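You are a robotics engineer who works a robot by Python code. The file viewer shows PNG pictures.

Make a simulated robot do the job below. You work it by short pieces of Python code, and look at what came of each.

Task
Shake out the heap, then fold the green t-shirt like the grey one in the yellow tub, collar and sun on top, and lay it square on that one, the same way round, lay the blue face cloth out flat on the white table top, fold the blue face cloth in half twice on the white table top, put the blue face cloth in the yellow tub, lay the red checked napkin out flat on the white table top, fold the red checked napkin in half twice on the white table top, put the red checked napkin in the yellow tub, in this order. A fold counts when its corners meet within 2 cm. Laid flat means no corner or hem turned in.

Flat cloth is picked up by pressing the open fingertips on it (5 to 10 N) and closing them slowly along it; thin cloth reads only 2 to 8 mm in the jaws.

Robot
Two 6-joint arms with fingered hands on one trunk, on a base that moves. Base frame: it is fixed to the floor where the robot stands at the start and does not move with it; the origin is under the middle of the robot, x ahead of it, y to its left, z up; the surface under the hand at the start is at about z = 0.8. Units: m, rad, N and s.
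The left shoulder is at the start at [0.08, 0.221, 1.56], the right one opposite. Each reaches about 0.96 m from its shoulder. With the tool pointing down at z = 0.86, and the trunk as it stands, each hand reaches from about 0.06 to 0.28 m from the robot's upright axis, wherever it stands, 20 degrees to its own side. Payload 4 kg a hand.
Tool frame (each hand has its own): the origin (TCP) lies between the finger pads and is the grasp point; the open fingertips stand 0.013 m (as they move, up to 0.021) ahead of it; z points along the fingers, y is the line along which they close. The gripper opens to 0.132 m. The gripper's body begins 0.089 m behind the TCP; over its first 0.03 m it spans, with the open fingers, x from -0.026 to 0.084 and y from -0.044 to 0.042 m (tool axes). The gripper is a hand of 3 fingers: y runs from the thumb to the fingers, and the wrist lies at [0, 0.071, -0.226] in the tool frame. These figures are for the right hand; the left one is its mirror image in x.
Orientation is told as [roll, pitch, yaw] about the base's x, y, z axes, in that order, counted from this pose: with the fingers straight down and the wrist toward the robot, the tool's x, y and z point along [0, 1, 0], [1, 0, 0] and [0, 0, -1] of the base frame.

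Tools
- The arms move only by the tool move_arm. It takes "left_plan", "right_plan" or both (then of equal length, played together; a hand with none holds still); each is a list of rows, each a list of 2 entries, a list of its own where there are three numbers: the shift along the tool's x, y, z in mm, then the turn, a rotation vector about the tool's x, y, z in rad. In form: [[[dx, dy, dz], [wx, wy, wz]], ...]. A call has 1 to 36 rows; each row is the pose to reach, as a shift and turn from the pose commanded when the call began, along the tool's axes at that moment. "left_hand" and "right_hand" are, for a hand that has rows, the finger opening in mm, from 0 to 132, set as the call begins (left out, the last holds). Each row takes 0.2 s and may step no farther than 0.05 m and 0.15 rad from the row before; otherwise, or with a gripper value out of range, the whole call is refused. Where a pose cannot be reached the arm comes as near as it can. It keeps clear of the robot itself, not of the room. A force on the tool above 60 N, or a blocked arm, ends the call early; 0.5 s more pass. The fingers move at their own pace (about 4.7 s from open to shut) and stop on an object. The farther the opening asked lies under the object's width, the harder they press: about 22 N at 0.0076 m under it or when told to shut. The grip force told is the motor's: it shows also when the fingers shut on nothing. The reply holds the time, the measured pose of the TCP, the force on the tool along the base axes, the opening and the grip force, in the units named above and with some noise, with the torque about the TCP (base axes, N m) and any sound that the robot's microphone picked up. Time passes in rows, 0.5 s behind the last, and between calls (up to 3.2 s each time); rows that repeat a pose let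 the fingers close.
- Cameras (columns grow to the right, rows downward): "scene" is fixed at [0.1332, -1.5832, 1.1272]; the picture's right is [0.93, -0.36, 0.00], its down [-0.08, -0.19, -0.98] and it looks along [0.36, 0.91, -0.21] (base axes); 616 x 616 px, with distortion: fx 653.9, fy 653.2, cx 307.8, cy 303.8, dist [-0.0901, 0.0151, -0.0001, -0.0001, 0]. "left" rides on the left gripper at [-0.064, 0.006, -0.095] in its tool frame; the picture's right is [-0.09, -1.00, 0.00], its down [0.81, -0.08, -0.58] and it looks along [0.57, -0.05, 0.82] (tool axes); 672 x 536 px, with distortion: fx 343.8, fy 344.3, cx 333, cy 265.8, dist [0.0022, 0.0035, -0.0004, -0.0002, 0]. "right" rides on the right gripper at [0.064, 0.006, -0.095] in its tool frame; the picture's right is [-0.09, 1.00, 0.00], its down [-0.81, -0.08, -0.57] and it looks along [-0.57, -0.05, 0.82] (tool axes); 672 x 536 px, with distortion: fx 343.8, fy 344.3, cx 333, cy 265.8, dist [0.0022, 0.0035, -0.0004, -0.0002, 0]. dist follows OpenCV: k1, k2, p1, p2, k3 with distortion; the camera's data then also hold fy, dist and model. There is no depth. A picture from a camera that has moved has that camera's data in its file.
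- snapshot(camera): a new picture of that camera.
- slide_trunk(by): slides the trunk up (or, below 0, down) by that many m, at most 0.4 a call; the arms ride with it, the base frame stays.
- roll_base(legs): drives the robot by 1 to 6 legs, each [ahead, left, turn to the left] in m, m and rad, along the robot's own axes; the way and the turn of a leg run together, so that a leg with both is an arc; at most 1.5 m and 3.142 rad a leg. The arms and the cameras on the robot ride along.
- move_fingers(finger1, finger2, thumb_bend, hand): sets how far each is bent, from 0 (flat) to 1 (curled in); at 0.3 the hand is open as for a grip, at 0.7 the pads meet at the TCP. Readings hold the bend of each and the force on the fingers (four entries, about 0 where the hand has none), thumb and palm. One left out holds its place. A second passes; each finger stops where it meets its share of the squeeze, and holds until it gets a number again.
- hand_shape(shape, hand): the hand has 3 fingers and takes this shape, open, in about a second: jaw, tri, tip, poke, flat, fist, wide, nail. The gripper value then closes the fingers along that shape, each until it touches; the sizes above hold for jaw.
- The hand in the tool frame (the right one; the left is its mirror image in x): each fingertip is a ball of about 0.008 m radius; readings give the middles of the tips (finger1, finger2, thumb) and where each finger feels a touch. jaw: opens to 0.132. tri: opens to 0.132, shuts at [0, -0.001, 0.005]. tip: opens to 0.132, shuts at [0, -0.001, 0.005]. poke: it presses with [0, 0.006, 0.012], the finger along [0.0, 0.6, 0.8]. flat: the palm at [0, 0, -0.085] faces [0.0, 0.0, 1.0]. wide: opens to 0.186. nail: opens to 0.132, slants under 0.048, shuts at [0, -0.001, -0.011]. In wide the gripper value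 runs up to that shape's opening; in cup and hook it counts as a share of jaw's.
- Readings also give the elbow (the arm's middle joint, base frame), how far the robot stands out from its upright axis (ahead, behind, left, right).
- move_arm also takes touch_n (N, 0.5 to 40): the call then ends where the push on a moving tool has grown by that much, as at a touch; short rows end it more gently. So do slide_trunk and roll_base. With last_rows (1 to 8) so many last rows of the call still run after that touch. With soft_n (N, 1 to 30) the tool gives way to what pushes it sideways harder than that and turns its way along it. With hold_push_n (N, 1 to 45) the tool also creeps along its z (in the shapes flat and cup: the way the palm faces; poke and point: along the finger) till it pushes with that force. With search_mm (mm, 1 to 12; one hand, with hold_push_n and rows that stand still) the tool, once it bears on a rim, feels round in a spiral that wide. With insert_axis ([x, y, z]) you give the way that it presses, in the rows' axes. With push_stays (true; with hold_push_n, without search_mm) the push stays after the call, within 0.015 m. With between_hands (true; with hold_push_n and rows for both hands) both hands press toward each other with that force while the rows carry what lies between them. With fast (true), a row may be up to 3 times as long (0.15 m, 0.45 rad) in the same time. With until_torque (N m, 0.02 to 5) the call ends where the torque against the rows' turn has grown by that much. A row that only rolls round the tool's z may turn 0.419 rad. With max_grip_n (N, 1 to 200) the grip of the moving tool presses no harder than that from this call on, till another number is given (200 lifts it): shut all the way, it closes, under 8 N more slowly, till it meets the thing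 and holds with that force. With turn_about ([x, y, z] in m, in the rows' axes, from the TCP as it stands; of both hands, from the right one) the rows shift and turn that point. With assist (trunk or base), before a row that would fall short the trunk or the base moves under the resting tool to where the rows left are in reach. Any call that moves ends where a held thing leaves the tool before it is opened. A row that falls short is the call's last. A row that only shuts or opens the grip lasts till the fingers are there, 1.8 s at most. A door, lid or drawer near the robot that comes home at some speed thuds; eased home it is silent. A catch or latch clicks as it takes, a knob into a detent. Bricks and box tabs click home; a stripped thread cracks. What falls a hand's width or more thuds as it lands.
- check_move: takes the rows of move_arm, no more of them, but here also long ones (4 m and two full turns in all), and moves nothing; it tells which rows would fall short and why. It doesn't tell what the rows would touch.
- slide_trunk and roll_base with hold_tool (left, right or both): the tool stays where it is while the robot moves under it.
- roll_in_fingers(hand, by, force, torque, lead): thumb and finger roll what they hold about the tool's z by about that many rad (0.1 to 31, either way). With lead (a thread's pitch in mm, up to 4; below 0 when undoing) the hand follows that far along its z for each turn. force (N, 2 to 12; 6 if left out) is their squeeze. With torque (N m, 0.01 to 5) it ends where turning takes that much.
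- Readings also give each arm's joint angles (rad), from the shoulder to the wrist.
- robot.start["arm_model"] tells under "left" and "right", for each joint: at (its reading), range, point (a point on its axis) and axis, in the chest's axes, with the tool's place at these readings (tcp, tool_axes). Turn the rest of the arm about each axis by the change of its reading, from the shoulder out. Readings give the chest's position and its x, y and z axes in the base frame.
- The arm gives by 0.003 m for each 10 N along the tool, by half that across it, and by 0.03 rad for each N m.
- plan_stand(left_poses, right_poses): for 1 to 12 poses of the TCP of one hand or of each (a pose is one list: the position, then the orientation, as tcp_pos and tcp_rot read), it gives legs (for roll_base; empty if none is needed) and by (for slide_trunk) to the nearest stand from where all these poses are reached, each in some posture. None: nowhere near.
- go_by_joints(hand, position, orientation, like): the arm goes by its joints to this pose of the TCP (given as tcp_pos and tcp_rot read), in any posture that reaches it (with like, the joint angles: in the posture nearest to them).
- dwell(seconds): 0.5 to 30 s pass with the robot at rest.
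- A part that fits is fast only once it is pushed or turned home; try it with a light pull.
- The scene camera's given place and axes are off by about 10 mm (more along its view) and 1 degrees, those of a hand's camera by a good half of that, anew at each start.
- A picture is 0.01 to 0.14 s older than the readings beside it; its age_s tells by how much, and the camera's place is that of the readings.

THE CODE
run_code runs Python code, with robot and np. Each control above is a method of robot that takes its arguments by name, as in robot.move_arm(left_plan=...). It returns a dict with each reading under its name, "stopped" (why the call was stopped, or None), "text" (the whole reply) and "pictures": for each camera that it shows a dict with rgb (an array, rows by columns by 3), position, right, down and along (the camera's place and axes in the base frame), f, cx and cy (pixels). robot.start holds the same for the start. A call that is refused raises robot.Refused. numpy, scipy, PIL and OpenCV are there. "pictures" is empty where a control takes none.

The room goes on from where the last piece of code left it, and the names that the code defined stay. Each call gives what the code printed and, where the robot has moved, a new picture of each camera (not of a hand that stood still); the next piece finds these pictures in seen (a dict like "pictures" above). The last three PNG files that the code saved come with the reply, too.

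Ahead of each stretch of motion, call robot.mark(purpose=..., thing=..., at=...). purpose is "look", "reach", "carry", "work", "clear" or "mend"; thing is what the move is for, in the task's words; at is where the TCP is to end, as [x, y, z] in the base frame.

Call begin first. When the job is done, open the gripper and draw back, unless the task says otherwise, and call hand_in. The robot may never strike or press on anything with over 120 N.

Request:
begin()

```text
The code runs in /workdir/runs/start0.
t: 0.0
left_tcp_pos: [0.7284, 0.2209, 1.0294]
left_tcp_rot: [-0.002, -0.499, 0.0]
left_ft_force: [0.0, 0.0, 0.0]
left_torque: [0.0, 0.0, 0.0]
left_finger_gap: 0.1319
left_finger_force: 0.0
left_shape: jaw
left_bend: [0.3, 0.3, 0.3]
left_finger forces: [0.0, 0.0, 0.0, 0.1, 0.0, 0.0]
left_fingertips: [[-0.0123, 0.0734, 0.0056], [0.0124, 0.0739, 0.0048], [-0.0003, -0.0754, 0.0042]]
left_joint angles: [0.0, 0.639, 0.0, 0.99, 0.0, -1.826, 0.0]
left_elbow: [0.334, 0.221, 1.282]
right_tcp_pos: [0.651, -0.1227, 1.0181]
right_tcp_rot: [0.0, 0.002, 0.0]
right_ft_force: [0.0, 0.0, 0.0]
right_torque: [0.0, 0.0, 0.0]
right_finger_gap: 0.1319
right_finger_force: 0.0
right_shape: jaw
right_bend: [0.3, 0.3, 0.3]
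right_finger forces: [0.0, 0.0, 0.0, 0.1, 0.0, 0.1]
right_fingertips: [[0.012, 0.0741, 0.0047], [-0.0118, 0.0743, 0.0059], [-0.0004, -0.0756, 0.0039]]
right_joint angles: [-0.152, 0.92, 0.0, 0.417, 0.108, -2.025, 0.164]
right_elbow: [0.397, -0.172, 1.363]
trunk travel left (down, up): [-0.813, 0.027]
robot x, y, heading: [0.0014, -0.001, -0.001]
stands out: [0.81, 0.29, 0.29, 0.3]
chest position: [0.006, 0.0005, 1.5602]
chest axes: [[1.0, 0.0, -0.0038], [0.0, 1.0, -0.0003], [0.0038, 0.0003, 1.0]]
at 0 s; pictures: scene, right, left
```

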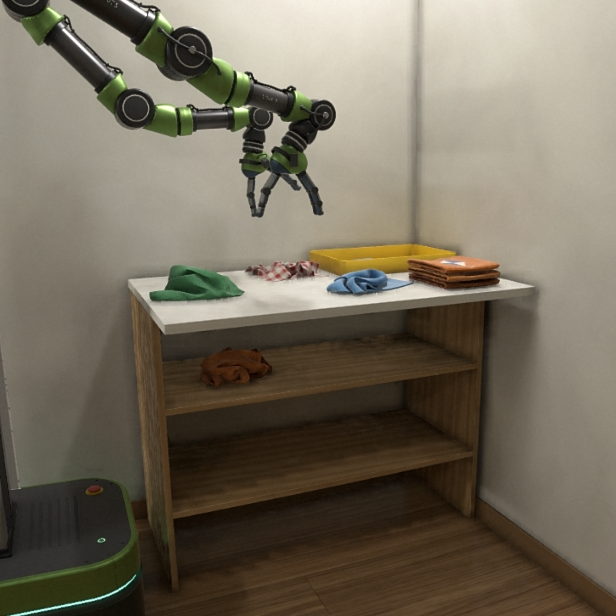

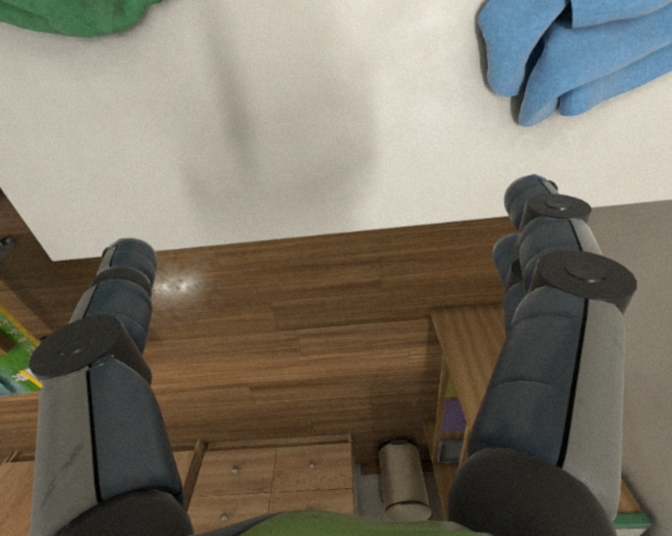

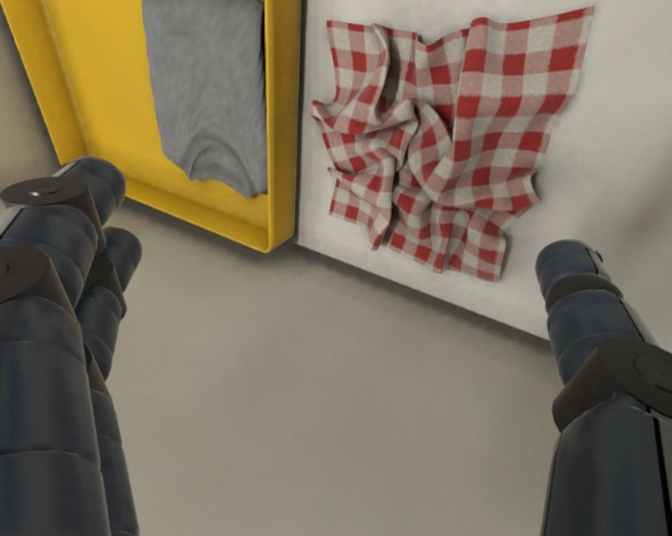

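```python
import numpy as np, cv2, json
from PIL import Image
s=robot.start
print(s.keys())
for k,v in s.items():
    if k not in('pictures','text'): print(k, v)
for k,p in s['pictures'].items():
    print(k,{a:b for a,b in p.items() if a!='rgb'})
im=Image.fromarray(s['pictures']['scene']['rgb']).crop((110,200,560,360)).resize((1800,640),Image.BICUBIC); im.save('a.png')
```

```text
dict_keys(['stopped', 'text', 't', 'left_tcp_pos', 'left_tcp_rot', 'left_ft_force', 'left_torque', 'left_finger_gap', 'left_finger_force', 'left_shape', 'left_bend', 'left_finger forces', 'left_fingertips', 'left_joint angles', 'left_elbow', 'right_tcp_pos', 'right_tcp_rot', 'right_ft_force', 'right_torque', 'right_finger_gap', 'right_finger_force', 'right_shape', 'right_bend', 'right_finger forces', 'right_fingertips', 'right_joint angles', 'right_elbow', 'trunk travel left (down, up)', 'robot x, y, heading', 'stands out', 'chest position', 'chest axes', 'pictures', 'arm_model'])
stopped None
t 0.0
left_tcp_pos [0.7284, 0.2209, 1.0294]
left_tcp_rot [-0.002, -0.499, 0.0]
left_ft_force [0.0, 0.0, 0.0]
left_torque [0.0, 0.0, 0.0]
left_finger_gap 0.1319
left_finger_force 0.0
left_shape jaw
left_bend [0.3, 0.3, 0.3]
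left_finger forces [0.0, 0.0, 0.0, 0.1, 0.0, 0.0]
left_fingertips [[-0.0123, 0.0734, 0.0056], [0.0124, 0.0739, 0.0048], [-0.0003, -0.0754, 0.0042]]
left_joint angles [0.0, 0.639, 0.0, 0.99, 0.0, -1.826, 0.0]
left_elbow [0.334, 0.221, 1.282]
right_tcp_pos [0.651, -0.1227, 1.0181]
right_tcp_rot [0.0, 0.002, 0.0]
right_ft_force [0.0, 0.0, 0.0]
right_torque [0.0, 0.0, 0.0]
right_finger_gap 0.1319
right_finger_force 0.0
right_shape jaw
right_bend [0.3, 0.3, 0.3]
right_finger forces [0.0, 0.0, 0.0, 0.1, 0.0, 0.1]
right_fingertips [[0.012, 0.0741, 0.0047], [-0.0118, 0.0743, 0.0059], [-0.0004, -0.0756, 0.0039]]
right_joint angles [-0.152, 0.92, 0.0, 0.417, 0.108, -2.025, 0.164]
right_elbow [0.397, -0.172, 1.363]
trunk travel left (down, up) [-0.813, 0.027]
robot x, y, heading [0.0014, -0.001, -0.001]
stands out [0.81, 0.29, 0.29, 0.3]
chest position [0.006, 0.0005, 1.5602]
chest axes [[1.0, 0.0, -0.0038], [0.0, 1.0, -0.0003], [0.0038, 0.0003, 1.0]]
arm_model {'left': {'at': [-0.00017, 0.63914, 0.0, 0.99013, 0.00052, -1.82509, 0.00017], 'range': [[-1.8675, 1.8675], [-1.15192, 2.16421], [0.0, 0.0], [0.03491, 2.56563], [-2.86234, 2.86234], [-2.00713, 2.00713], [-3.00197, 3.00197]], 'point': [[0.0736, 0.2203, 0.1041], [0.074, 0.2204, 0.0005], [0.1415, 0.2204, -0.0895], [0.3292, 0.2204, -0.2768], [0.4408, 0.2204, -0.3079], [0.6729, 0.2203, -0.2934], [0.6596, 0.2203, -0.3621]], 'axis': [[-0.0038, -0.0003, 1.0], [-0.0002, -1.0, -0.0003], [0.0, 0.0, 0.0], [-0.0002, -1.0, -0.0003], [-0.9981, 0.0002, -0.0623], [-0.0002, -1.0, 0.0003], [0.1907, 0.0002, 0.9816]], 'slides': [False, False, False, False, False, False, False], 'tcp': [0.7205, 0.2203, -0.525], 'tool_axes': [[0.0, 1.0, -0.0002], [0.8746, 0.0001, 0.4849], [0.4849, -0.0002, -0.8746]]}, 'right': {'at': [-0.15202, 0.91892, 0.0, 0.41644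, 0.10891, -2.02371, 0.16424], 'range': [[-1.8675, 1.8675], [-1.15192, 2.16421], [0.0, 0.0], [0.03491, 2.56563], [-2.86234, 2.86234], [-2.00713, 2.00713], [-3.00197, 3.00197]], 'point': [[0.0736, -0.2213, 0.104], [0.074, -0.2213, 0.0004], [0.1627, -0.2077, -0.0675], [0.3922, -0.1726, -0.1957], [0.4889, -0.1578, -0.2578], [0.7126, -0.1235, -0.3111], [0.6679, -0.1235, -0.365]], 'axis': [[0.0038, 0.0003, -1.0], [0.1515, -0.9885, 0.0003], [0.0, 0.0, 0.0], [0.1515, -0.9885, 0.0003], [0.9621, 0.1474, -0.2295], [0.1259, -0.9864, -0.1054], [-0.6386, 0.0007, -0.7696]], 'slides': [False, False, False, False, False, False, False], 'tcp': [0.6431, -0.1233, -0.5371], 'tool_axes': [[-0.0001, 1.0, 0.001], [1.0, 0.0001, 0.0055], [0.0055, 0.001, -1.0]]}}
scene {'position': array([ 0.1332, -1.5832,  1.1272]), 'right': array([ 0.9311, -0.3648,  0.    ]), 'down': array([-0.0762, -0.1946, -0.9779]), 'along': array([ 0.3567,  0.9105, -0.209 ]), 'f': 653.9, 'cx': 307.8, 'cy': 303.8, 'fy': 653.2, 'dist': array([-0.0901,  0.0151, -0.0001, -0.0001,  0.    ]), 'model': 'radial', 'age_s': 0.026}
right {'position': array([ 0.6569, -0.0589,  1.1123]), 'right': array([ 0.9956, -0.0935, -0.0027]), 'down': array([-0.0749, -0.8143,  0.5755]), 'along': array([-0.0561, -0.5728, -0.8178]), 'f': 343.8, 'cx': 333.0, 'cy': 265.8, 'fy': 344.3, 'dist': array([ 0.0022,  0.0035, -0.0004, -0.0002,  0.    ]), 'model': 'radial', 'age_s': 0.035}
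left {'position': array([0.688 , 0.1577, 1.1155]), 'right': array([-0.8748, -0.0927, -0.4755]), 'down': array([-0.3407,  0.8155,  0.4678]), 'along': array([ 0.3444,  0.5713, -0.745 ]), 'f': 343.8, 'cx': 333.0, 'cy': 265.8, 'fy': 344.3, 'dist': array([ 0.0022,  0.0035, -0.0004, -0.0002,  0.    ]), 'model': 'radial', 'age_s': 0.025}
at 0 s; pictures: a.png
```

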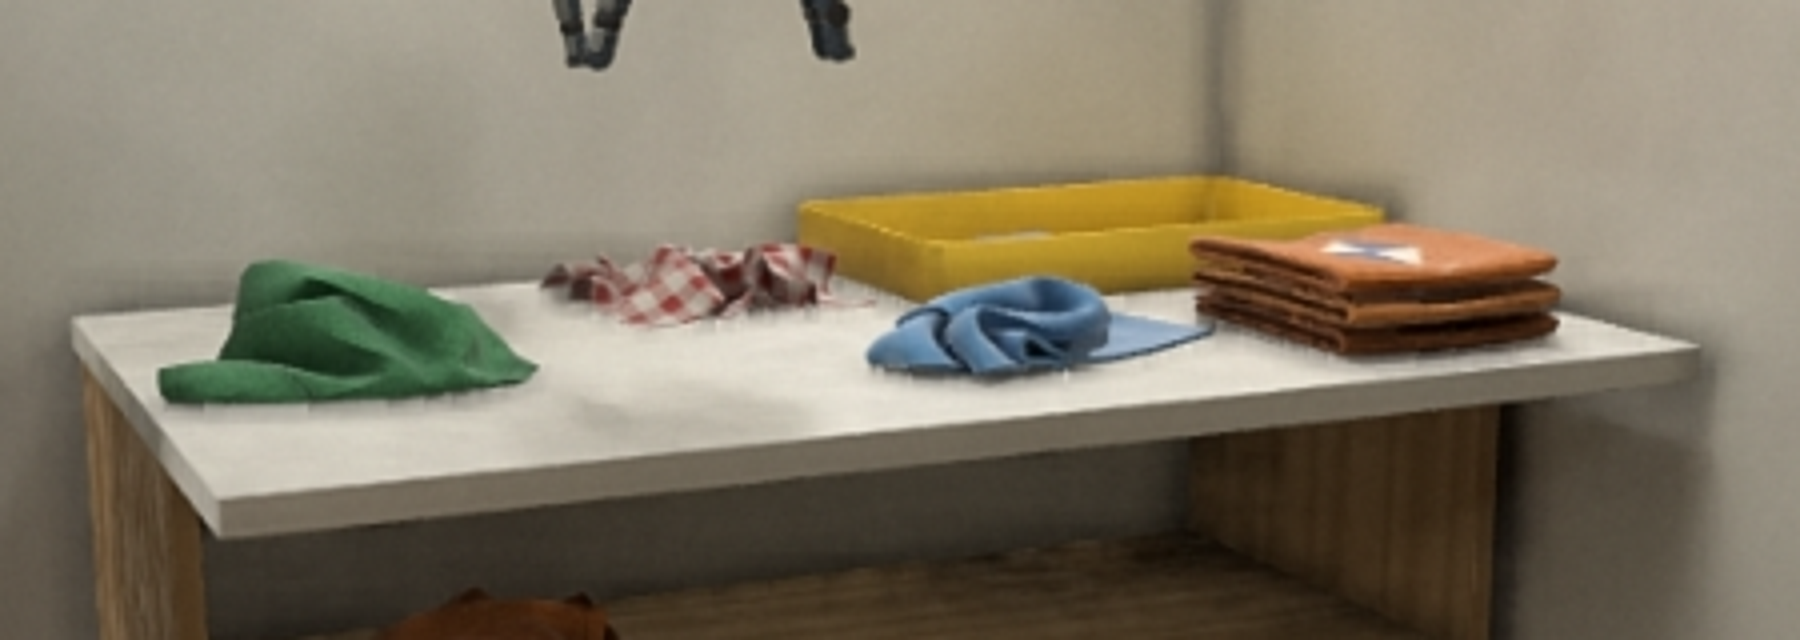

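```python
from scipy.spatial.transform import Rotation as Rot
def proj(p,P):
    P=np.asarray(P,float); d=P-p['position']
    x=d@p['right']; y=d@p['down']; z=d@p['along']
    z=np.where(z<1e-3,np.nan,z)
    x=x/z;y=y/z;k=p['dist'];r2=x*x+y*y
    g=1+k[0]*r2+k[1]*r2*r2
    xd=x*g+2*k[2]*x*y+k[3]*(r2+2*x*x); yd=y*g+k[2]*(r2+2*y*y)+2*k[3]*x*y
    return np.stack([p['f']*xd+p['cx'],p['fy']*yd+p['cy']],-1)
def ray(p,u,v):
    K=np.array([[p['f'],0,p['cx']],[0,p['fy'],p['cy']],[0,0,1]])
    x,y=cv2.undistortPoints(np.array([[[u,v]]],float),K,np.array(p['dist'],float))[0,0]
    d=x*p['right']+y*p['down']+p['along']; return d/np.linalg.norm(d)
def hit(p,u,v,z=0.8):
    d=ray(p,u,v); return p['position']+d*(z-p['position'][2])/d[2]
def tri(obs):
    A=np.zeros((3,3));b=np.zeros(3)
    for p,u,v in obs:
        d=ray(p,u,v);M=np.eye(3)-np.outer(d,d);A+=M;b+=M@p['position']
    X=np.linalg.solve(A,b)
    return X,[np.round(proj(p,X)-[u,v],1) for p,u,v in obs]
def ortho(p,x0,x1,y0,y1,z=0.8,res=0.001,grid=0.05):
    # picture: up = +x, left = +y
    xs=np.arange(x1,x0,-res);ys=np.arange(y1,y0,-res)
    X,Y=np.meshgrid(xs,ys,indexing='ij')
    uv=proj(p,np.stack([X,Y,np.full_like(X,z)],-1)).astype(np.float32)
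    uv=np.nan_to_num(uv,nan=-10)
    im=cv2.remap(p['rgb'],uv[...,0],uv[...,1],cv2.INTER_CUBIC)
    im=np.ascontiguousarray(im)
    if grid:
        ov=im.copy()
        for x in np.arange(np.ceil(x0/grid)*grid,x1,grid):
            r=int(round((x1-x)/res));cv2.line(ov,(0,r),(im.shape[1],r),(0,255,255),1)
        for y in np.arange(np.ceil(y0/grid)*grid,y1,grid):
            c=int(round((y1-y)/res));cv2.line(ov,(c,0),(c,im.shape[0]),(0,255,255),1)
        im=cv2.addWeighted(ov,0.35,im,0.65,0)
        for x in np.arange(np.ceil(x0/grid)*grid,x1,grid):
            r=int(round((x1-x)/res));cv2.putText(im,'%.2f'%x,(2,r-2),0,0.42,(255,0,255),1)
        for y in np.arange(np.ceil(y0/grid)*grid,y1,grid):
            c=int(round((y1-y)/res));cv2.putText(im,'%.2f'%y,(c+1,12),0,0.4,(255,0,255),1)
    return im
def save(im,n): Image.fromarray(im).save(n)
P0=robot.start['pictures']
for uv in [(128,280),(164,324),(535,286),(415,244)]:
    print(uv,hit(P0['scene'],*uv))
print(hit(P0['right'],51,260),hit(P0['right'],672,200),hit(P0['right'],0,187))
print(hit(P0['left'],298,243),hit(P0['left'],548,340))
print(tri([(P0['scene'],164.5,324.5),(P0['right'],51,260)]))
save(ortho(P0['left'],0.3,1.5,-0.4,0.6,res=0.0012),'a.png')
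save(ortho(P0['right'],0.3,1.5,-0.4,0.6,res=0.0012),'b.png')
save(ortho(P0['scene'],0.3,1.5,-0.4,0.6,res=0.0012),'c.png')
```

```text
(128, 280) [0.32542248 0.34192749 0.8       ]
(164, 324) [ 0.33641379 -0.23679567  0.8       ]
(535, 286) [ 1.36591233 -0.16760854  0.8       ]
(415, 244) [1.55200383 0.80064351 0.8       ]
[ 0.32812881 -0.24168574  0.8       ] [ 0.97090696 -0.23025234  0.8       ] [ 0.32759389 -0.15724648  0.8       ]
[0.88573741 0.38611419 0.8       ] [0.59566269 0.38866647 0.8       ]
(array([ 0.33443605, -0.24029424,  0.80183809]), [array([-1.2, -0.9]), array([ 3.7, -0.5])])
at 0 s; pictures: a.png, b.png, c.png
```

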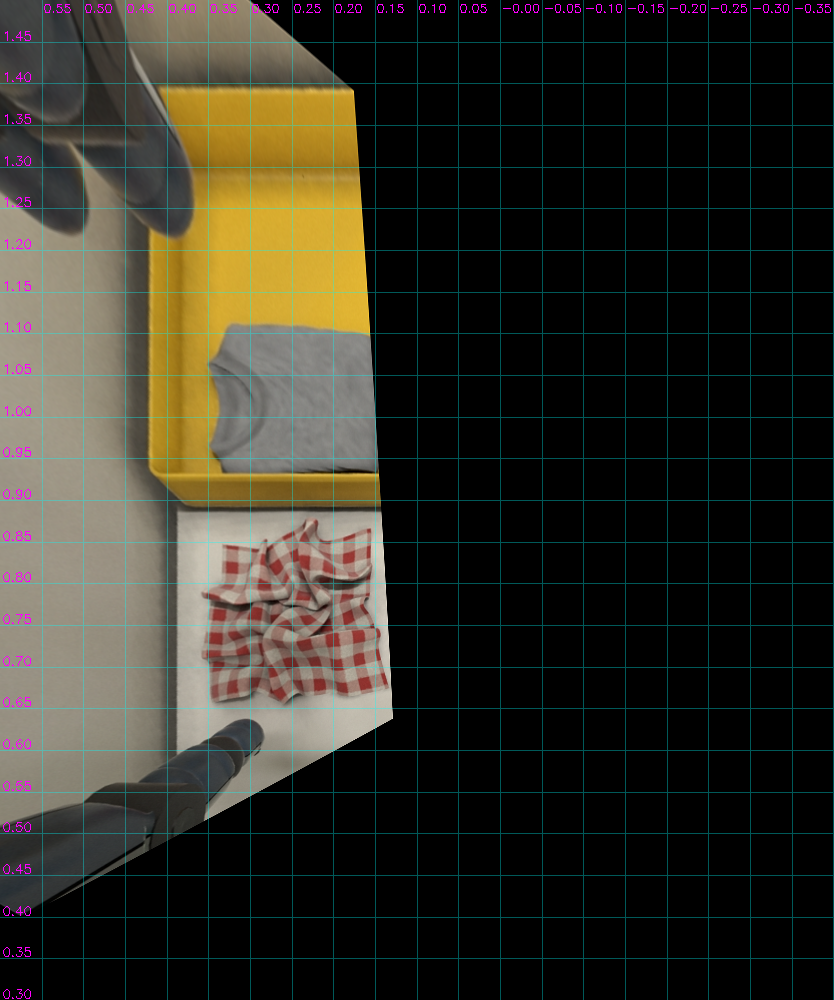

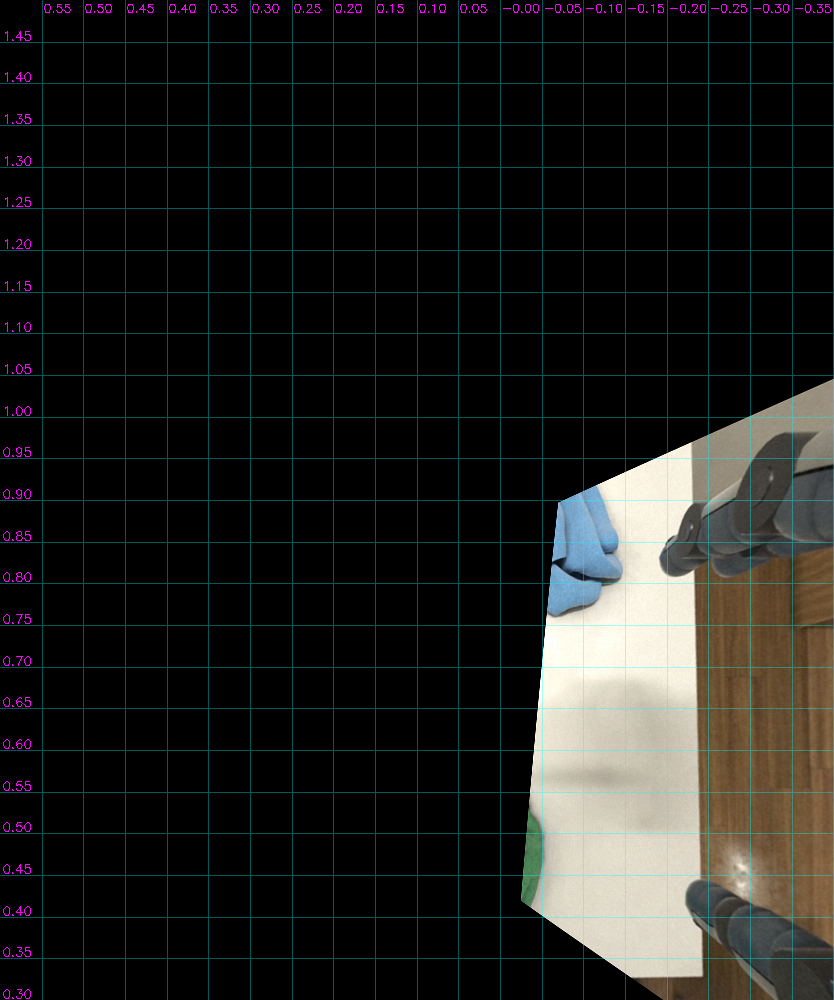

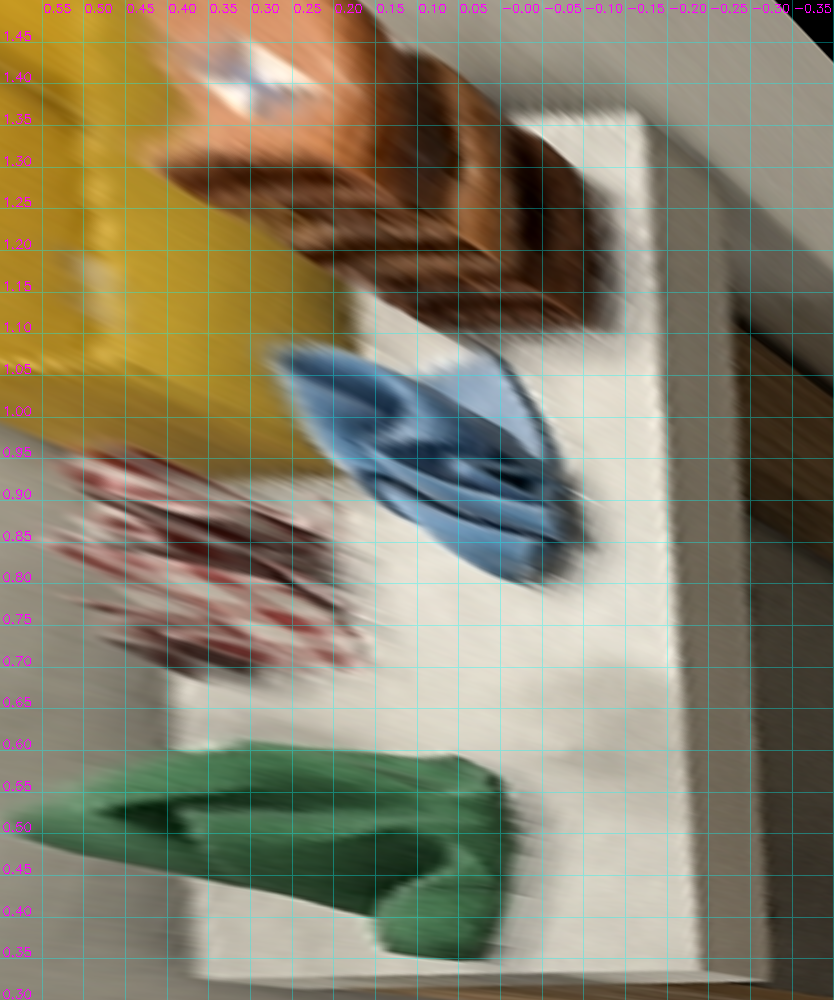

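```python
import time
AM=robot.start['arm_model']
R0=np.array([[0,1,0],[1,0,0],[0,0,-1.]]).T  # columns = tool axes
def rpy2R(r): return Rot.from_euler('xyz',r).as_matrix()@R0
def R2rpy(R): return Rot.from_matrix(R@R0.T).as_euler('xyz')
def fk_chest(h,q,pts=False):
    m=AM[h];R=np.eye(3);t=np.zeros(3);P=[];A=[]
    for i in range(7):
        a=np.array(m['axis'][i]);p=np.array(m['point'][i])
        P.append(R@p+t);A.append(R@a)
        if i==2: continue
        a=a/np.linalg.norm(a)
        Ri=Rot.from_rotvec(a*(q[i]-m['at'][i])).as_matrix()
        t=R@(p-Ri@p)+t;R=R@Ri
    pos=R@np.array(m['tcp'])+t;Rt=R@np.array(m['tool_axes']).T
    return (pos,Rt,P,A) if pts else (pos,Rt)
def chest(st): return np.array(st['chest position']),np.array(st['chest axes']).T
def fk(h,q,ch):
    p,R=fk_chest(h,q);return ch[0]+ch[1]@p,ch[1]@R
for h in('left','right'):
    p,R=fk(h,s[h+'_joint angles'],chest(s));print(p,R2rpy(R),s[h+'_tcp_pos'],s[h+'_tcp_rot'])
def ik(h,pos,R,q0,ch,it=40,lim=True):
    pc=ch[1].T@(np.array(pos)-ch[0]);Rc=ch[1].T@R
    q=np.array(q0,float);rg=np.array(AM[h]['range']);idx=[0,1,3,4,5,6]
    for _ in range(it):
        p,Rt,P,A=fk_chest(h,q,True)
        e=np.r_[pc-p,0.3*Rot.from_matrix(Rc@Rt.T).as_rotvec()]
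        if np.linalg.norm(e)<2e-4:break
        J=np.array([np.r_[np.cross(A[i],p-P[i]),0.3*A[i]] for i in idx]).T
        dq=J.T@np.linalg.solve(J@J.T+1e-4*np.eye(6),e)
        dq*=min(1,0.4/np.abs(dq).max())
        q[idx]+=dq
        if lim:q=np.clip(q,rg[:,0],rg[:,1])
    p,Rt=fk_chest(h,q)
    return q,np.linalg.norm(pc-p),np.linalg.norm(Rot.from_matrix(Rc@Rt.T).as_rotvec())
sc=P0['scene']
for uv in [(142,520),(476,517),(616,608),(178,588),(473,518),(150,528)]: print(uv,hit(sc,*uv,z=0).round(3))
for uv in [(430,315),(505,305),(440,345),(205,440),(352,435),(0,460),(400,470),(30,340),(0,200)]:
    print(uv,[hit(P0['right'],*uv,z=z).round(2) for z in (0,0.4,0.75)])
save(cv2.resize(P0['right']['rgb'],None,fx=2,fy=2,interpolation=cv2.INTER_CUBIC),'a.png')
save(cv2.resize(P0['scene']['rgb'],None,fx=2,fy=2,interpolation=cv2.INTER_CUBIC),'b.png')
save(cv2.resize(P0['left']['rgb'][:300,:400],None,fx=3,fy=3,interpolation=cv2.INTER_CUBIC),'c.png')
```

```text
[0.72418769 0.22085835 1.03221265] [-2.92100699e-05 -5.01254203e-01  4.42733630e-05] [0.7284, 0.2209, 1.0294] [-0.002, -0.499, 0.0]
[ 0.64756898 -0.12309188  1.02153723] [ 6.52620238e-05 -2.18237159e-03  6.10888774e-04] [0.651, -0.1227, 1.0181] [0.0, 0.002, 0.0]
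(142, 520) [0.324 0.385 0.   ]
(476, 517) [1.348 0.003 0.   ]
(616, 608) [ 1.415 -0.532  0.   ]
(178, 588) [ 0.368 -0.01   0.   ]
(473, 518) [1.335 0.002 0.   ]
(150, 528) [0.342 0.327 0.   ]
(430, 315) [array([ 0.98, -1.14,  0.  ]), array([ 0.86, -0.75,  0.4 ]), array([ 0.76, -0.41,  0.75])]
(505, 305) [array([ 1.3 , -1.11,  0.  ]), array([ 1.07, -0.73,  0.4 ]), array([ 0.87, -0.4 ,  0.75])]
(440, 345) [array([ 1.04, -1.34,  0.  ]), array([ 0.9 , -0.88,  0.4 ]), array([ 0.78, -0.48,  0.75])]
(205, 440) [array([-0.32, -2.07,  0.  ]), array([ 0.03, -1.35,  0.4 ]), array([ 0.34, -0.71,  0.75])]
(352, 435) [array([ 0.58, -2.09,  0.  ]), array([ 0.61, -1.36,  0.4 ]), array([ 0.63, -0.72,  0.75])]
(0, 460) [array([-1.72, -2.18,  0.  ]), array([-0.87, -1.42,  0.4 ]), array([-0.12, -0.75,  0.75])]
(400, 470) [array([ 0.87, -2.56,  0.  ]), array([ 0.8 , -1.66,  0.4 ]), array([ 0.73, -0.87,  0.75])]
(30, 340) [array([-0.86, -1.13,  0.  ]), array([-0.32, -0.74,  0.4 ]), array([ 0.16, -0.41,  0.75])]
(0, 200) [array([-0.55, -0.45,  0.  ]), array([-0.11, -0.31,  0.4 ]), array([ 0.26, -0.19,  0.75])]
at 0 s; pictures: a.png, b.png, c.png
```

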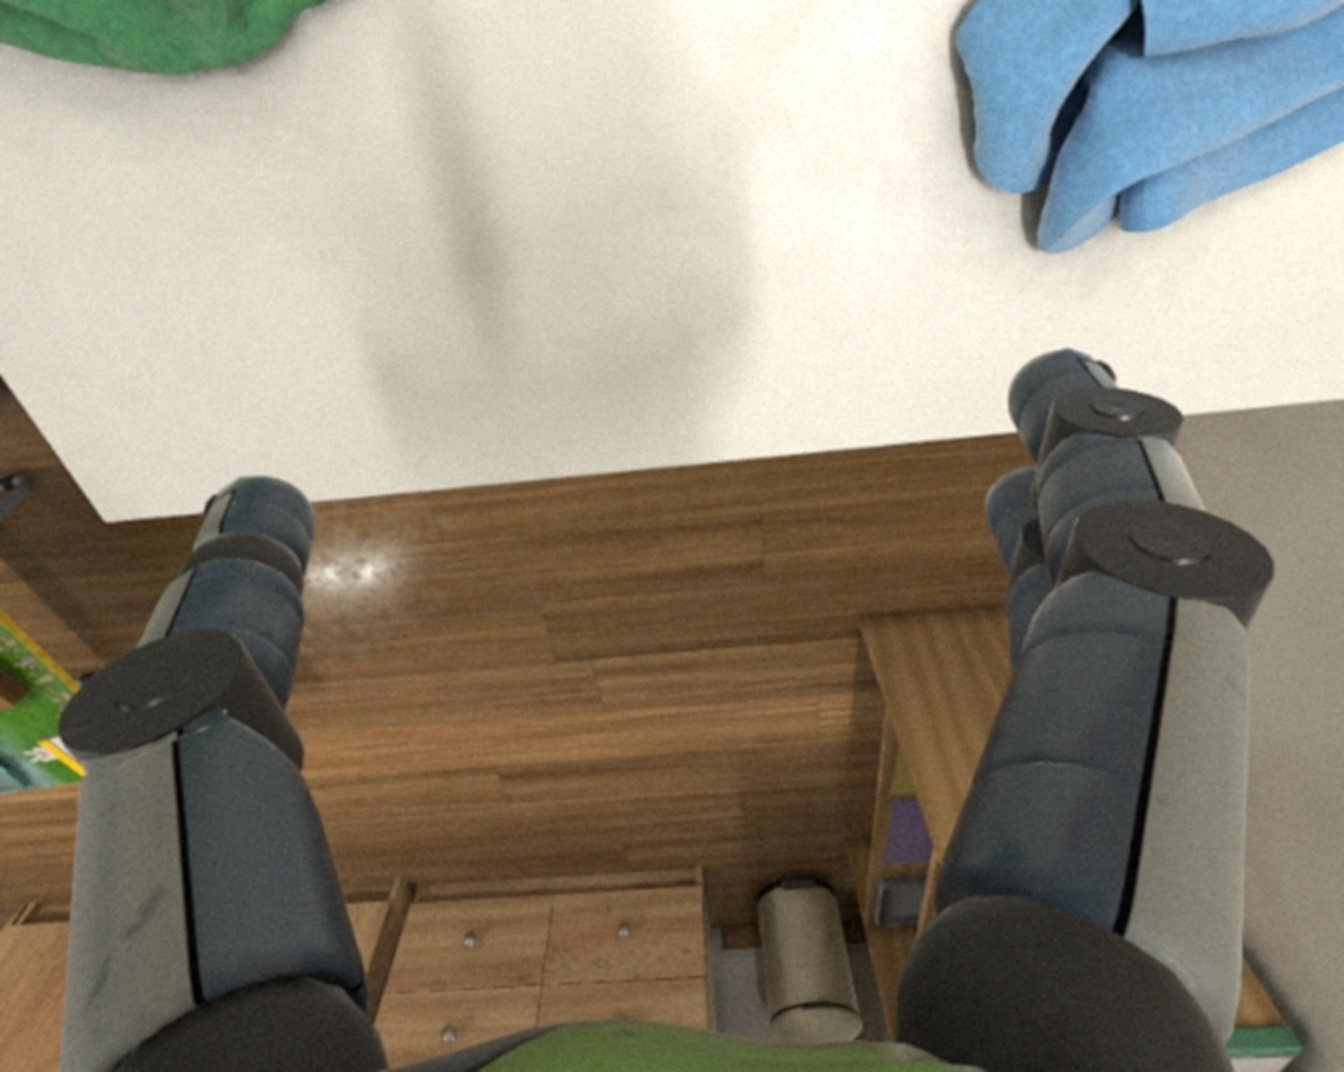

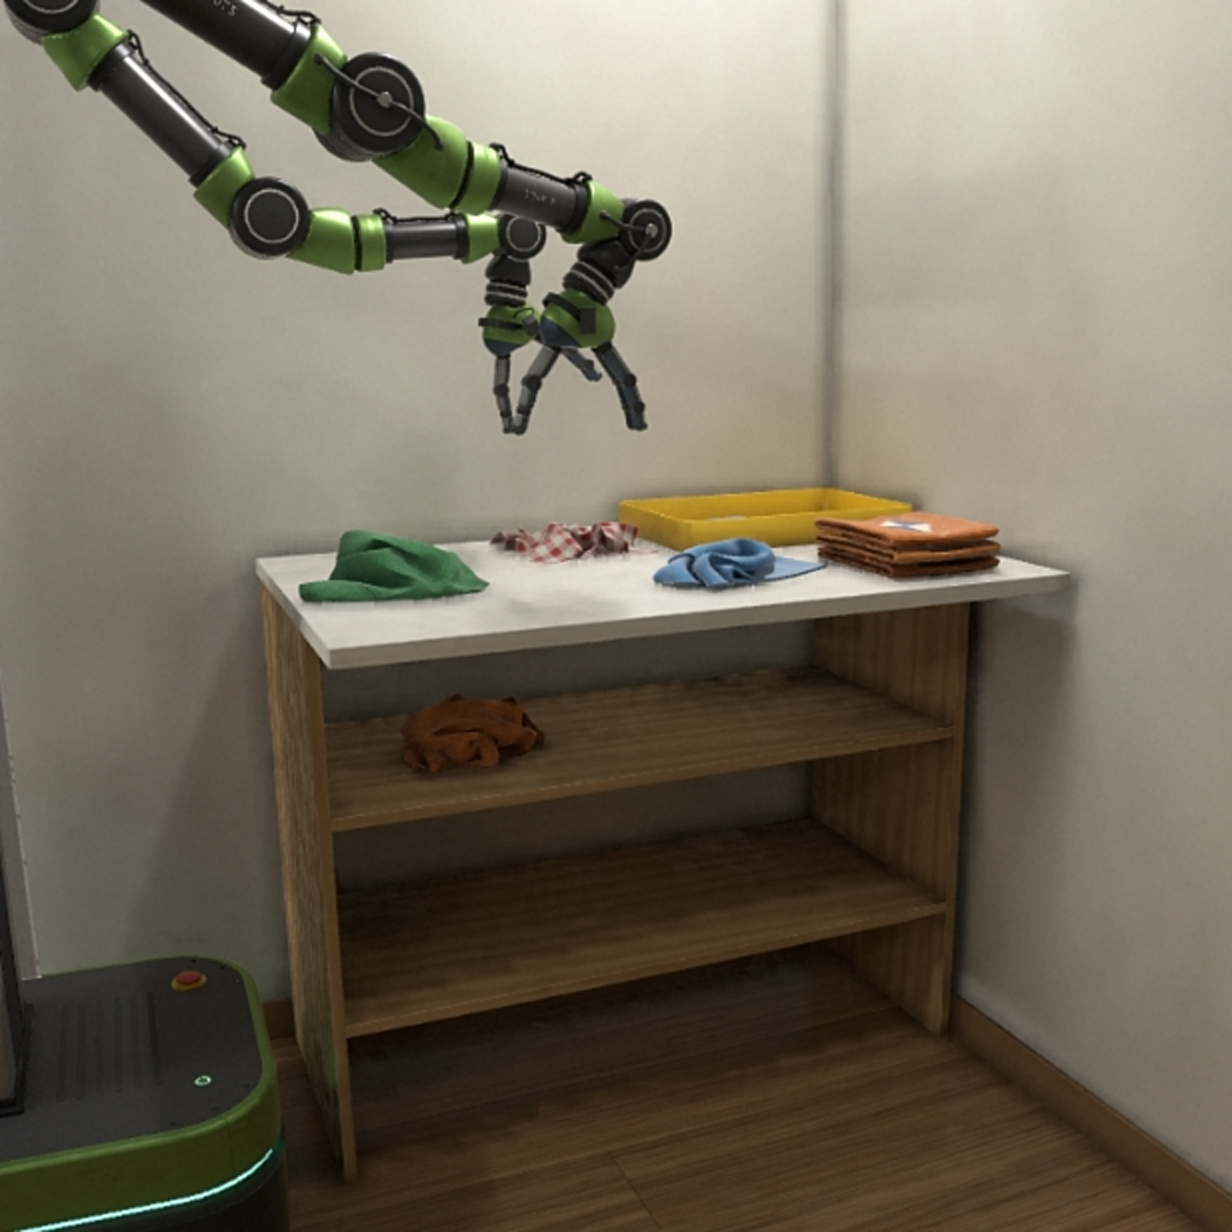

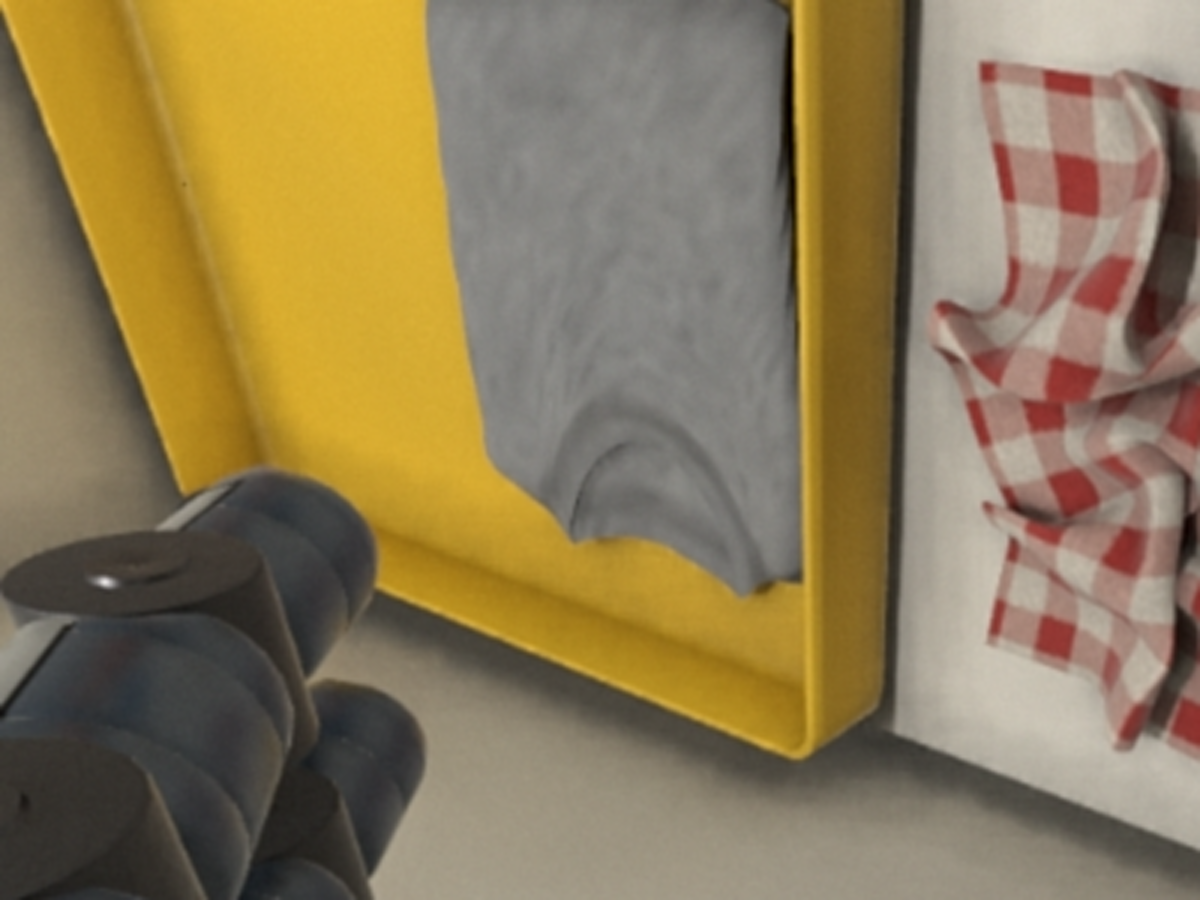

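```python
def ik_all(h,pos,R,ch):
    # analytic seeds then refine
    out=[]
    pc=ch[1].T@(np.array(pos)-ch[0]);Rc=ch[1].T@R
    w=pc+Rc@np.array([0,0.071,-0.226]);sy=0.2204 if h=='left' else -0.2213
    az=np.arctan2(w[1]-sy,w[0]-0.074)*(1 if h=='left' else -1)
    for q5 in(-2,-0.7,0.7,2):
        for q7 in (-2,0,2):
            q,ep,er=ik(h,pos,R,[az,0.7,0,1.0,q5,-1.3,q7],ch,it=30)
            if ep<0.002 and er<0.01 and not any(np.abs(q-o).max()<0.05 for o in out): out.append(q)
    return out
def elbow(h,q,ch):
    P=fk_chest(h,q,True)[2];return ch[0]+ch[1]@P[3]
t0=time.time()
for H in (1.56,1.42,1.3):
    ch=(np.array([0.006,0,H]),np.eye(3))
    print('H',H)
    for yaw in (0,-45,-90,-135,180,135,90):
        line=''
        for x in (0.35,0.45,0.55,0.65,0.75):
            o=[q for q in ik_all('right',[x,-0.12,0.815],rpy2R([0,0,np.radians(yaw)]),ch) if q[5]<0]
            line+=' | '+(('%5.2f %5.2f %5.2f e%.2f'%(o[0][4],o[0][5],o[0][6],elbow('right',o[0],ch)[2])) if o else ' '*23)
        print('%4d'%yaw,line)
print(time.time()-t0)
```

```text
H 1.56
   0  |  0.20 -1.92  0.29 e1.19 |  0.15 -1.82  0.21 e1.22 |                         |                         |                        
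 -45  |  0.55 -1.69  0.89 e1.18 |  0.53 -1.65  0.82 e1.20 |                         |                         |                        
 -90  |  0.74 -1.25  1.44 e1.19 |  0.74 -1.27  1.41 e1.19 |  0.77 -1.17  1.29 e1.23 |                         |                        
-135  |  0.57 -0.68  2.24 e1.19 |  0.59 -0.75  2.18 e1.18 |  0.65 -0.72  2.08 e1.20 |                         |                        
 180  | -0.51 -0.64 -2.35 e1.19 | -0.37 -0.61 -2.58 e1.18 | -0.31 -0.54 -2.68 e1.20 |                         |                        
 135  | -0.74 -1.21 -1.49 e1.19 | -0.74 -1.10 -1.61 e1.19 | -0.78 -0.98 -1.61 e1.21 |                         |                        
  90  | -0.57 -1.66 -0.93 e1.18 | -0.62 -1.55 -1.01 e1.20 | -0.69 -1.24 -0.87 e1.29 |                         |                        
H 1.42
   0  |                         |                         |                         |                         |                        
 -45  |                         |                         |  0.57 -1.96  0.99 e1.09 |                         |                        
 -90  |  0.69 -1.56  1.71 e1.05 |  0.70 -1.59  1.70 e1.04 |  0.70 -1.56  1.64 e1.07 |  0.71 -1.42  1.52 e1.13 |                        
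-135  |  0.41 -1.04  2.48 e1.06 |  0.43 -1.11  2.43 e1.04 |  0.46 -1.11  2.39 e1.05 |  0.50 -1.02  2.30 e1.09 |                        
 180  | -0.35 -1.00 -2.57 e1.06 | -0.25 -1.01 -2.75 e1.04 | -0.19 -0.98 -2.84 e1.05 | -0.17 -0.88 -2.88 e1.08 | -0.20 -0.56 -2.84 e1.19
 135  | -0.68 -1.52 -1.76 e1.05 | -0.66 -1.43 -1.90 e1.04 | -0.64 -1.34 -1.95 e1.06 | -0.65 -1.20 -1.92 e1.10 |                        
  90  | -0.64 -2.01 -1.18 e1.04 | -0.67 -1.91 -1.28 e1.05 | -0.67 -1.79 -1.30 e1.08 | -0.66 -1.57 -1.19 e1.16 |                        
H 1.3
   0  |                         |                         |                         |                         |                        
 -45  |                         |                         |                         |                         |                        
 -90  |  0.72 -1.84  1.95 e0.93 |  0.73 -1.86  1.93 e0.93 |  0.72 -1.82  1.87 e0.95 |  0.71 -1.71  1.76 e1.00 |  0.73 -1.29  1.39 e1.19
-135  |  0.35 -1.38  2.63 e0.94 |  0.39 -1.44  2.58 e0.92 |  0.41 -1.42  2.54 e0.94 |  0.43 -1.33  2.47 e0.97 |  0.47 -1.14  2.36 e1.05
 180  | -0.30 -1.35 -2.70 e0.94 | -0.21 -1.36 -2.84 e0.92 | -0.16 -1.32 -2.91 e0.93 | -0.14 -1.22 -2.94 e0.97 | -0.13 -1.02 -2.95 e1.03
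 135  | -0.70 -1.80 -1.99 e0.93 | -0.66 -1.71 -2.12 e0.92 | -0.62 -1.62 -2.15 e0.94 | -0.60 -1.49 -2.13 e0.98 | -0.61 -1.26 -2.03 e1.07
  90  |                         |                         |                         | -0.70 -1.89 -1.46 e1.02 |                        
14.163626670837402
at 0 s; pictures: none, as the robot has not moved
```

```python
from scipy.interpolate import PchipInterpolator, CubicSpline
from scipy.spatial.transform import RotationSpline, Slerp
ST=dict(robot.start); CMD={}
def meas(h): return np.array(ST[h+'_tcp_pos']),rpy2R(ST[h+'_tcp_rot'])
for h in('left','right'): CMD[h]=meas(h)
def upd(r,pred=None):
    global ST
    ST=r
    for h in('left','right'):
        m=meas(h);c=(pred or {}).get(h,CMD[h])
        if r.get('stopped') and pred and h in pred: CMD[h]=m
        elif np.linalg.norm(m[0]-c[0])>0.005 or Rot.from_matrix(m[1]@c[1].T).magnitude()>0.03: CMD[h]=m
        else: CMD[h]=c
    return r
def show(r=None):
    r=r or ST
    print('t',r['t'],'stopped:',r['stopped'],'base',r['robot x, y, heading'],'H',r['chest position'][2])
    for h in('left','right'):
        print(' ',h,r[h+'_tcp_pos'],np.round(np.degrees(r[h+'_tcp_rot']),1),'F',r[h+'_ft_force'],'gap',r[h+'_finger_gap'],'gf',r[h+'_finger_force'],r[h+'_finger forces'],'q',np.round(r[h+'_joint angles'],2))
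def O(yaw,tilt=0,tdir=0):
    # yaw deg; fingers lean by tilt deg toward base azimuth tdir
    a=np.radians(tdir);ax=np.array([np.sin(a),-np.cos(a),0])
    return Rot.from_rotvec(ax*np.radians(tilt)).as_matrix()@rpy2R([0,0,np.radians(yaw)])
def curve(h,wps,ts):
    P=np.array([CMD[h][0]]+[np.array(w[0],float) for w in wps]);Rs=[CMD[h][1]]
    for w in wps: Rs.append(Rs[-1] if w[1] is None else w[1])
    fp=PchipInterpolator(ts,P);fr=Slerp(ts,Rot.from_matrix(np.array(Rs)))
    if len(wps)==1: fp=lambda t:P[0]+np.outer(np.array(t)/ts[-1],P[1]-P[0])
    return fp,fr
def plan(L=None,R=None,v=0.04,w=0.13,ease=True,n=None):
    W={h:x for h,x in(('left',L),('right',R)) if x}
    k=len(next(iter(W.values())));seg=np.zeros(k)
    for h,wps in W.items():
        p,r=CMD[h]
        for i,(p2,r2) in enumerate(wps):
            r2=r if r2 is None else r2
            seg[i]=max(seg[i],np.linalg.norm(np.array(p2)-p)/v,Rot.from_matrix(r2@r.T).magnitude()/w,1e-3);p,r=np.array(p2,float),r2
    ts=np.r_[0,np.cumsum(seg)]
    C={h:curve(h,W[h],ts) for h in W}
    tt=np.linspace(0,ts[-1],400);ds=np.zeros(399)
    for h in W:
        ds=np.maximum(ds,np.linalg.norm(np.diff(C[h][0](tt),axis=0),axis=1)/v)
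        rr=C[h][1](tt);ds=np.maximum(ds,(rr[1:]*rr[:-1].inv()).magnitude()/w)
    S=np.r_[0,np.cumsum(ds+1e-9)]
    N=n or max(1,int(np.ceil(S[-1]+(1.6 if ease else 0))))
    wt=np.ones(N)
    if ease and N>=4: wt[0]=wt[-1]=0.4;wt[1]=wt[-2]=0.8
    u=np.cumsum(wt)/wt.sum()*S[-1];t=np.clip(np.interp(u,S,tt),0,ts[-1])
    return {h:list(zip(C[h][0](t),C[h][1](t).as_matrix())) for h in W}
def rows(h,poses):
    p0,r0=CMD[h]
    return [[(r0.T@(p-p0)*1000).round(2).tolist(),Rot.from_matrix(r0.T@r).as_rotvec().round(5).tolist()] for p,r in poses]
def simq(pl,q0=None,ch=None,verbose=True):
    ch=ch or chest(ST);out={}
    for h,poses in pl.items():
        q=np.array((q0 or {}).get(h,ST[h+'_joint angles']));Q=[];worst=(0,0);ez=9;jump=0
        for p,r in poses:
            q2,ep,er=ik(h,p,r,q,ch);jump=max(jump,np.abs(q2-q).max());q=q2;Q.append(q);worst=(max(worst[0],ep),max(worst[1],er));ez=min(ez,elbow(h,q,ch)[2])
        Q=np.array(Q);out[h]=q
        if verbose: print(h,len(poses),'rows err %.4f %.3f elbow z %.2f jump %.2f'%(*worst,ez,jump),'qmin',Q.min(0).round(2),'qmax',Q.max(0).round(2))
    return out
def chk(pl):
    simq(pl)
    r=robot.check_move(**{h+'_plan':rows(h,p[:36]) for h,p in pl.items()});print(r['text'] if isinstance(r,dict) else r)
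PICS=[]
def run(pl,lh=None,rh=None,hold=0,quiet=False,**kw):
    pl={h:list(p)+[p[-1]]*hold for h,p in pl.items()}
    N=len(next(iter(pl.values())))
    for i in range(0,N,36):
        a={h+'_plan':rows(h,p[i:i+36]) for h,p in pl.items()}
        if i==0:
            if lh is not None:a['left_hand']=lh
            if rh is not None:a['right_hand']=rh
        r=robot.move_arm(**a,**kw);upd(r,{h:p[i:i+36][-1] for h,p in pl.items()})
        PICS.append(r['pictures'])
        if r['stopped']:break
    if not quiet: show()
    return r
pl=plan(L=[([0.56,0.23,1.12],O(135))],R=[([0.56,-0.12,1.12],O(-135))])
chk(pl)
```

```text
left 20 rows err 0.0000 0.000 elbow z 1.20 jump 0.14 qmin [ 0.    0.23  0.    0.97  0.02 -1.94  0.05] qmax [ 0.14  0.65  0.    1.88  0.6  -1.63  2.39]
right 20 rows err 0.0285 0.125 elbow z 1.20 jump 0.17 qmin [-0.15  0.22  0.    0.35  0.14 -2.01  0.21] qmax [-0.06  0.95  0.    1.89  0.73 -1.53  2.58]
right hand would fall short: row 2, 3, 4, 5, 6, 7, 8, 9, 10, 11, 12, 13, 14, 15, 16, 17, 18, 19, 20 (row 2: joint 5 at its end (1 is at the shoulder); short by 0.008 m and 0.105 rad; another posture of the arm reaches the last pose; with assist the robot looks for a place from which the rows are in reach)
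left fingertips at the last pose, as now bent (base frame): [[0.515, 0.29, 1.116], [0.498, 0.273, 1.116], [0.611, 0.176, 1.117]]
right fingertips at the last pose, as now bent (base frame): [[0.513, -0.182, 1.117], [0.496, -0.165, 1.117], [0.609, -0.068, 1.118]]
at 0 s; pictures: scene
```

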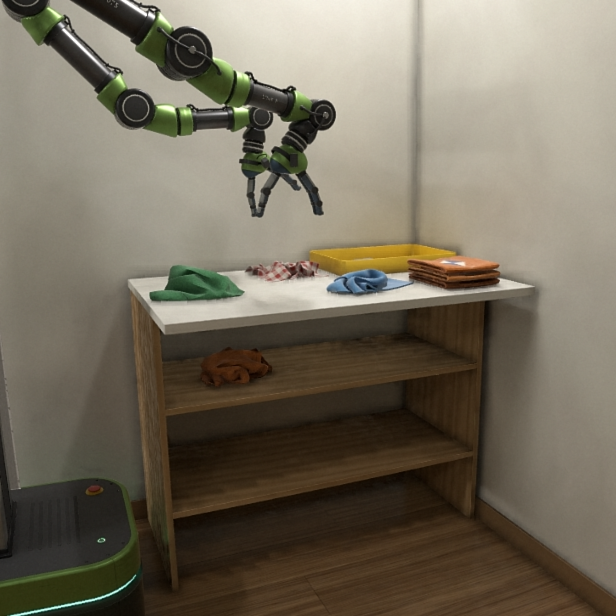

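```python
pl=plan(L=[([0.65,0.225,1.07],O(55,20,0)),([0.56,0.22,1.10],O(135))],R=[([0.64,-0.12,1.05],O(-45,20,0)),([0.56,-0.11,1.10],O(-135))])
simq(pl)
r=robot.check_move(**{h+'_plan':rows(h,p) for h,p in pl.items()});print(r['text'])
if 'fall short' not in r['text']:
    robot.mark(purpose='reach',thing='green t-shirt',at=[0.56,-0.11,1.10])
    run(pl)
```

```text
left 22 rows err 0.0001 0.001 elbow z 1.20 jump 0.13 qmin [ 0.01  0.2   0.    0.98  0.03 -1.98  0.04] qmax [ 0.12  0.65  0.    1.85  0.67 -1.57  2.37]
right 22 rows err 0.0190 0.081 elbow z 1.20 jump 0.21 qmin [-0.15  0.2   0.    0.41  0.14 -2.01  0.2 ] qmax [-0.09  0.92  0.    1.85  0.61 -1.47  2.58]
right hand would fall short: row 2, 3, 4, 5, 6, 7, 8, 9, 10, 11, 12, 13, 14, 15, 16, 17, 18, 19, 20, 21 (row 2: joint 5 at its end (1 is at the shoulder); short by 0.005 m and 0.105 rad; another posture of the arm reaches the last pose; with assist the robot looks for a place from which the rows are in reach)
left fingertips at the last pose, as now bent (base frame): [[0.515, 0.28, 1.096], [0.498, 0.263, 1.096], [0.611, 0.166, 1.097]]
right fingertips at the last pose, as now bent (base frame): [[0.513, -0.172, 1.097], [0.496, -0.155, 1.097], [0.609, -0.058, 1.098]]
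at 0 s; pictures: scene
```

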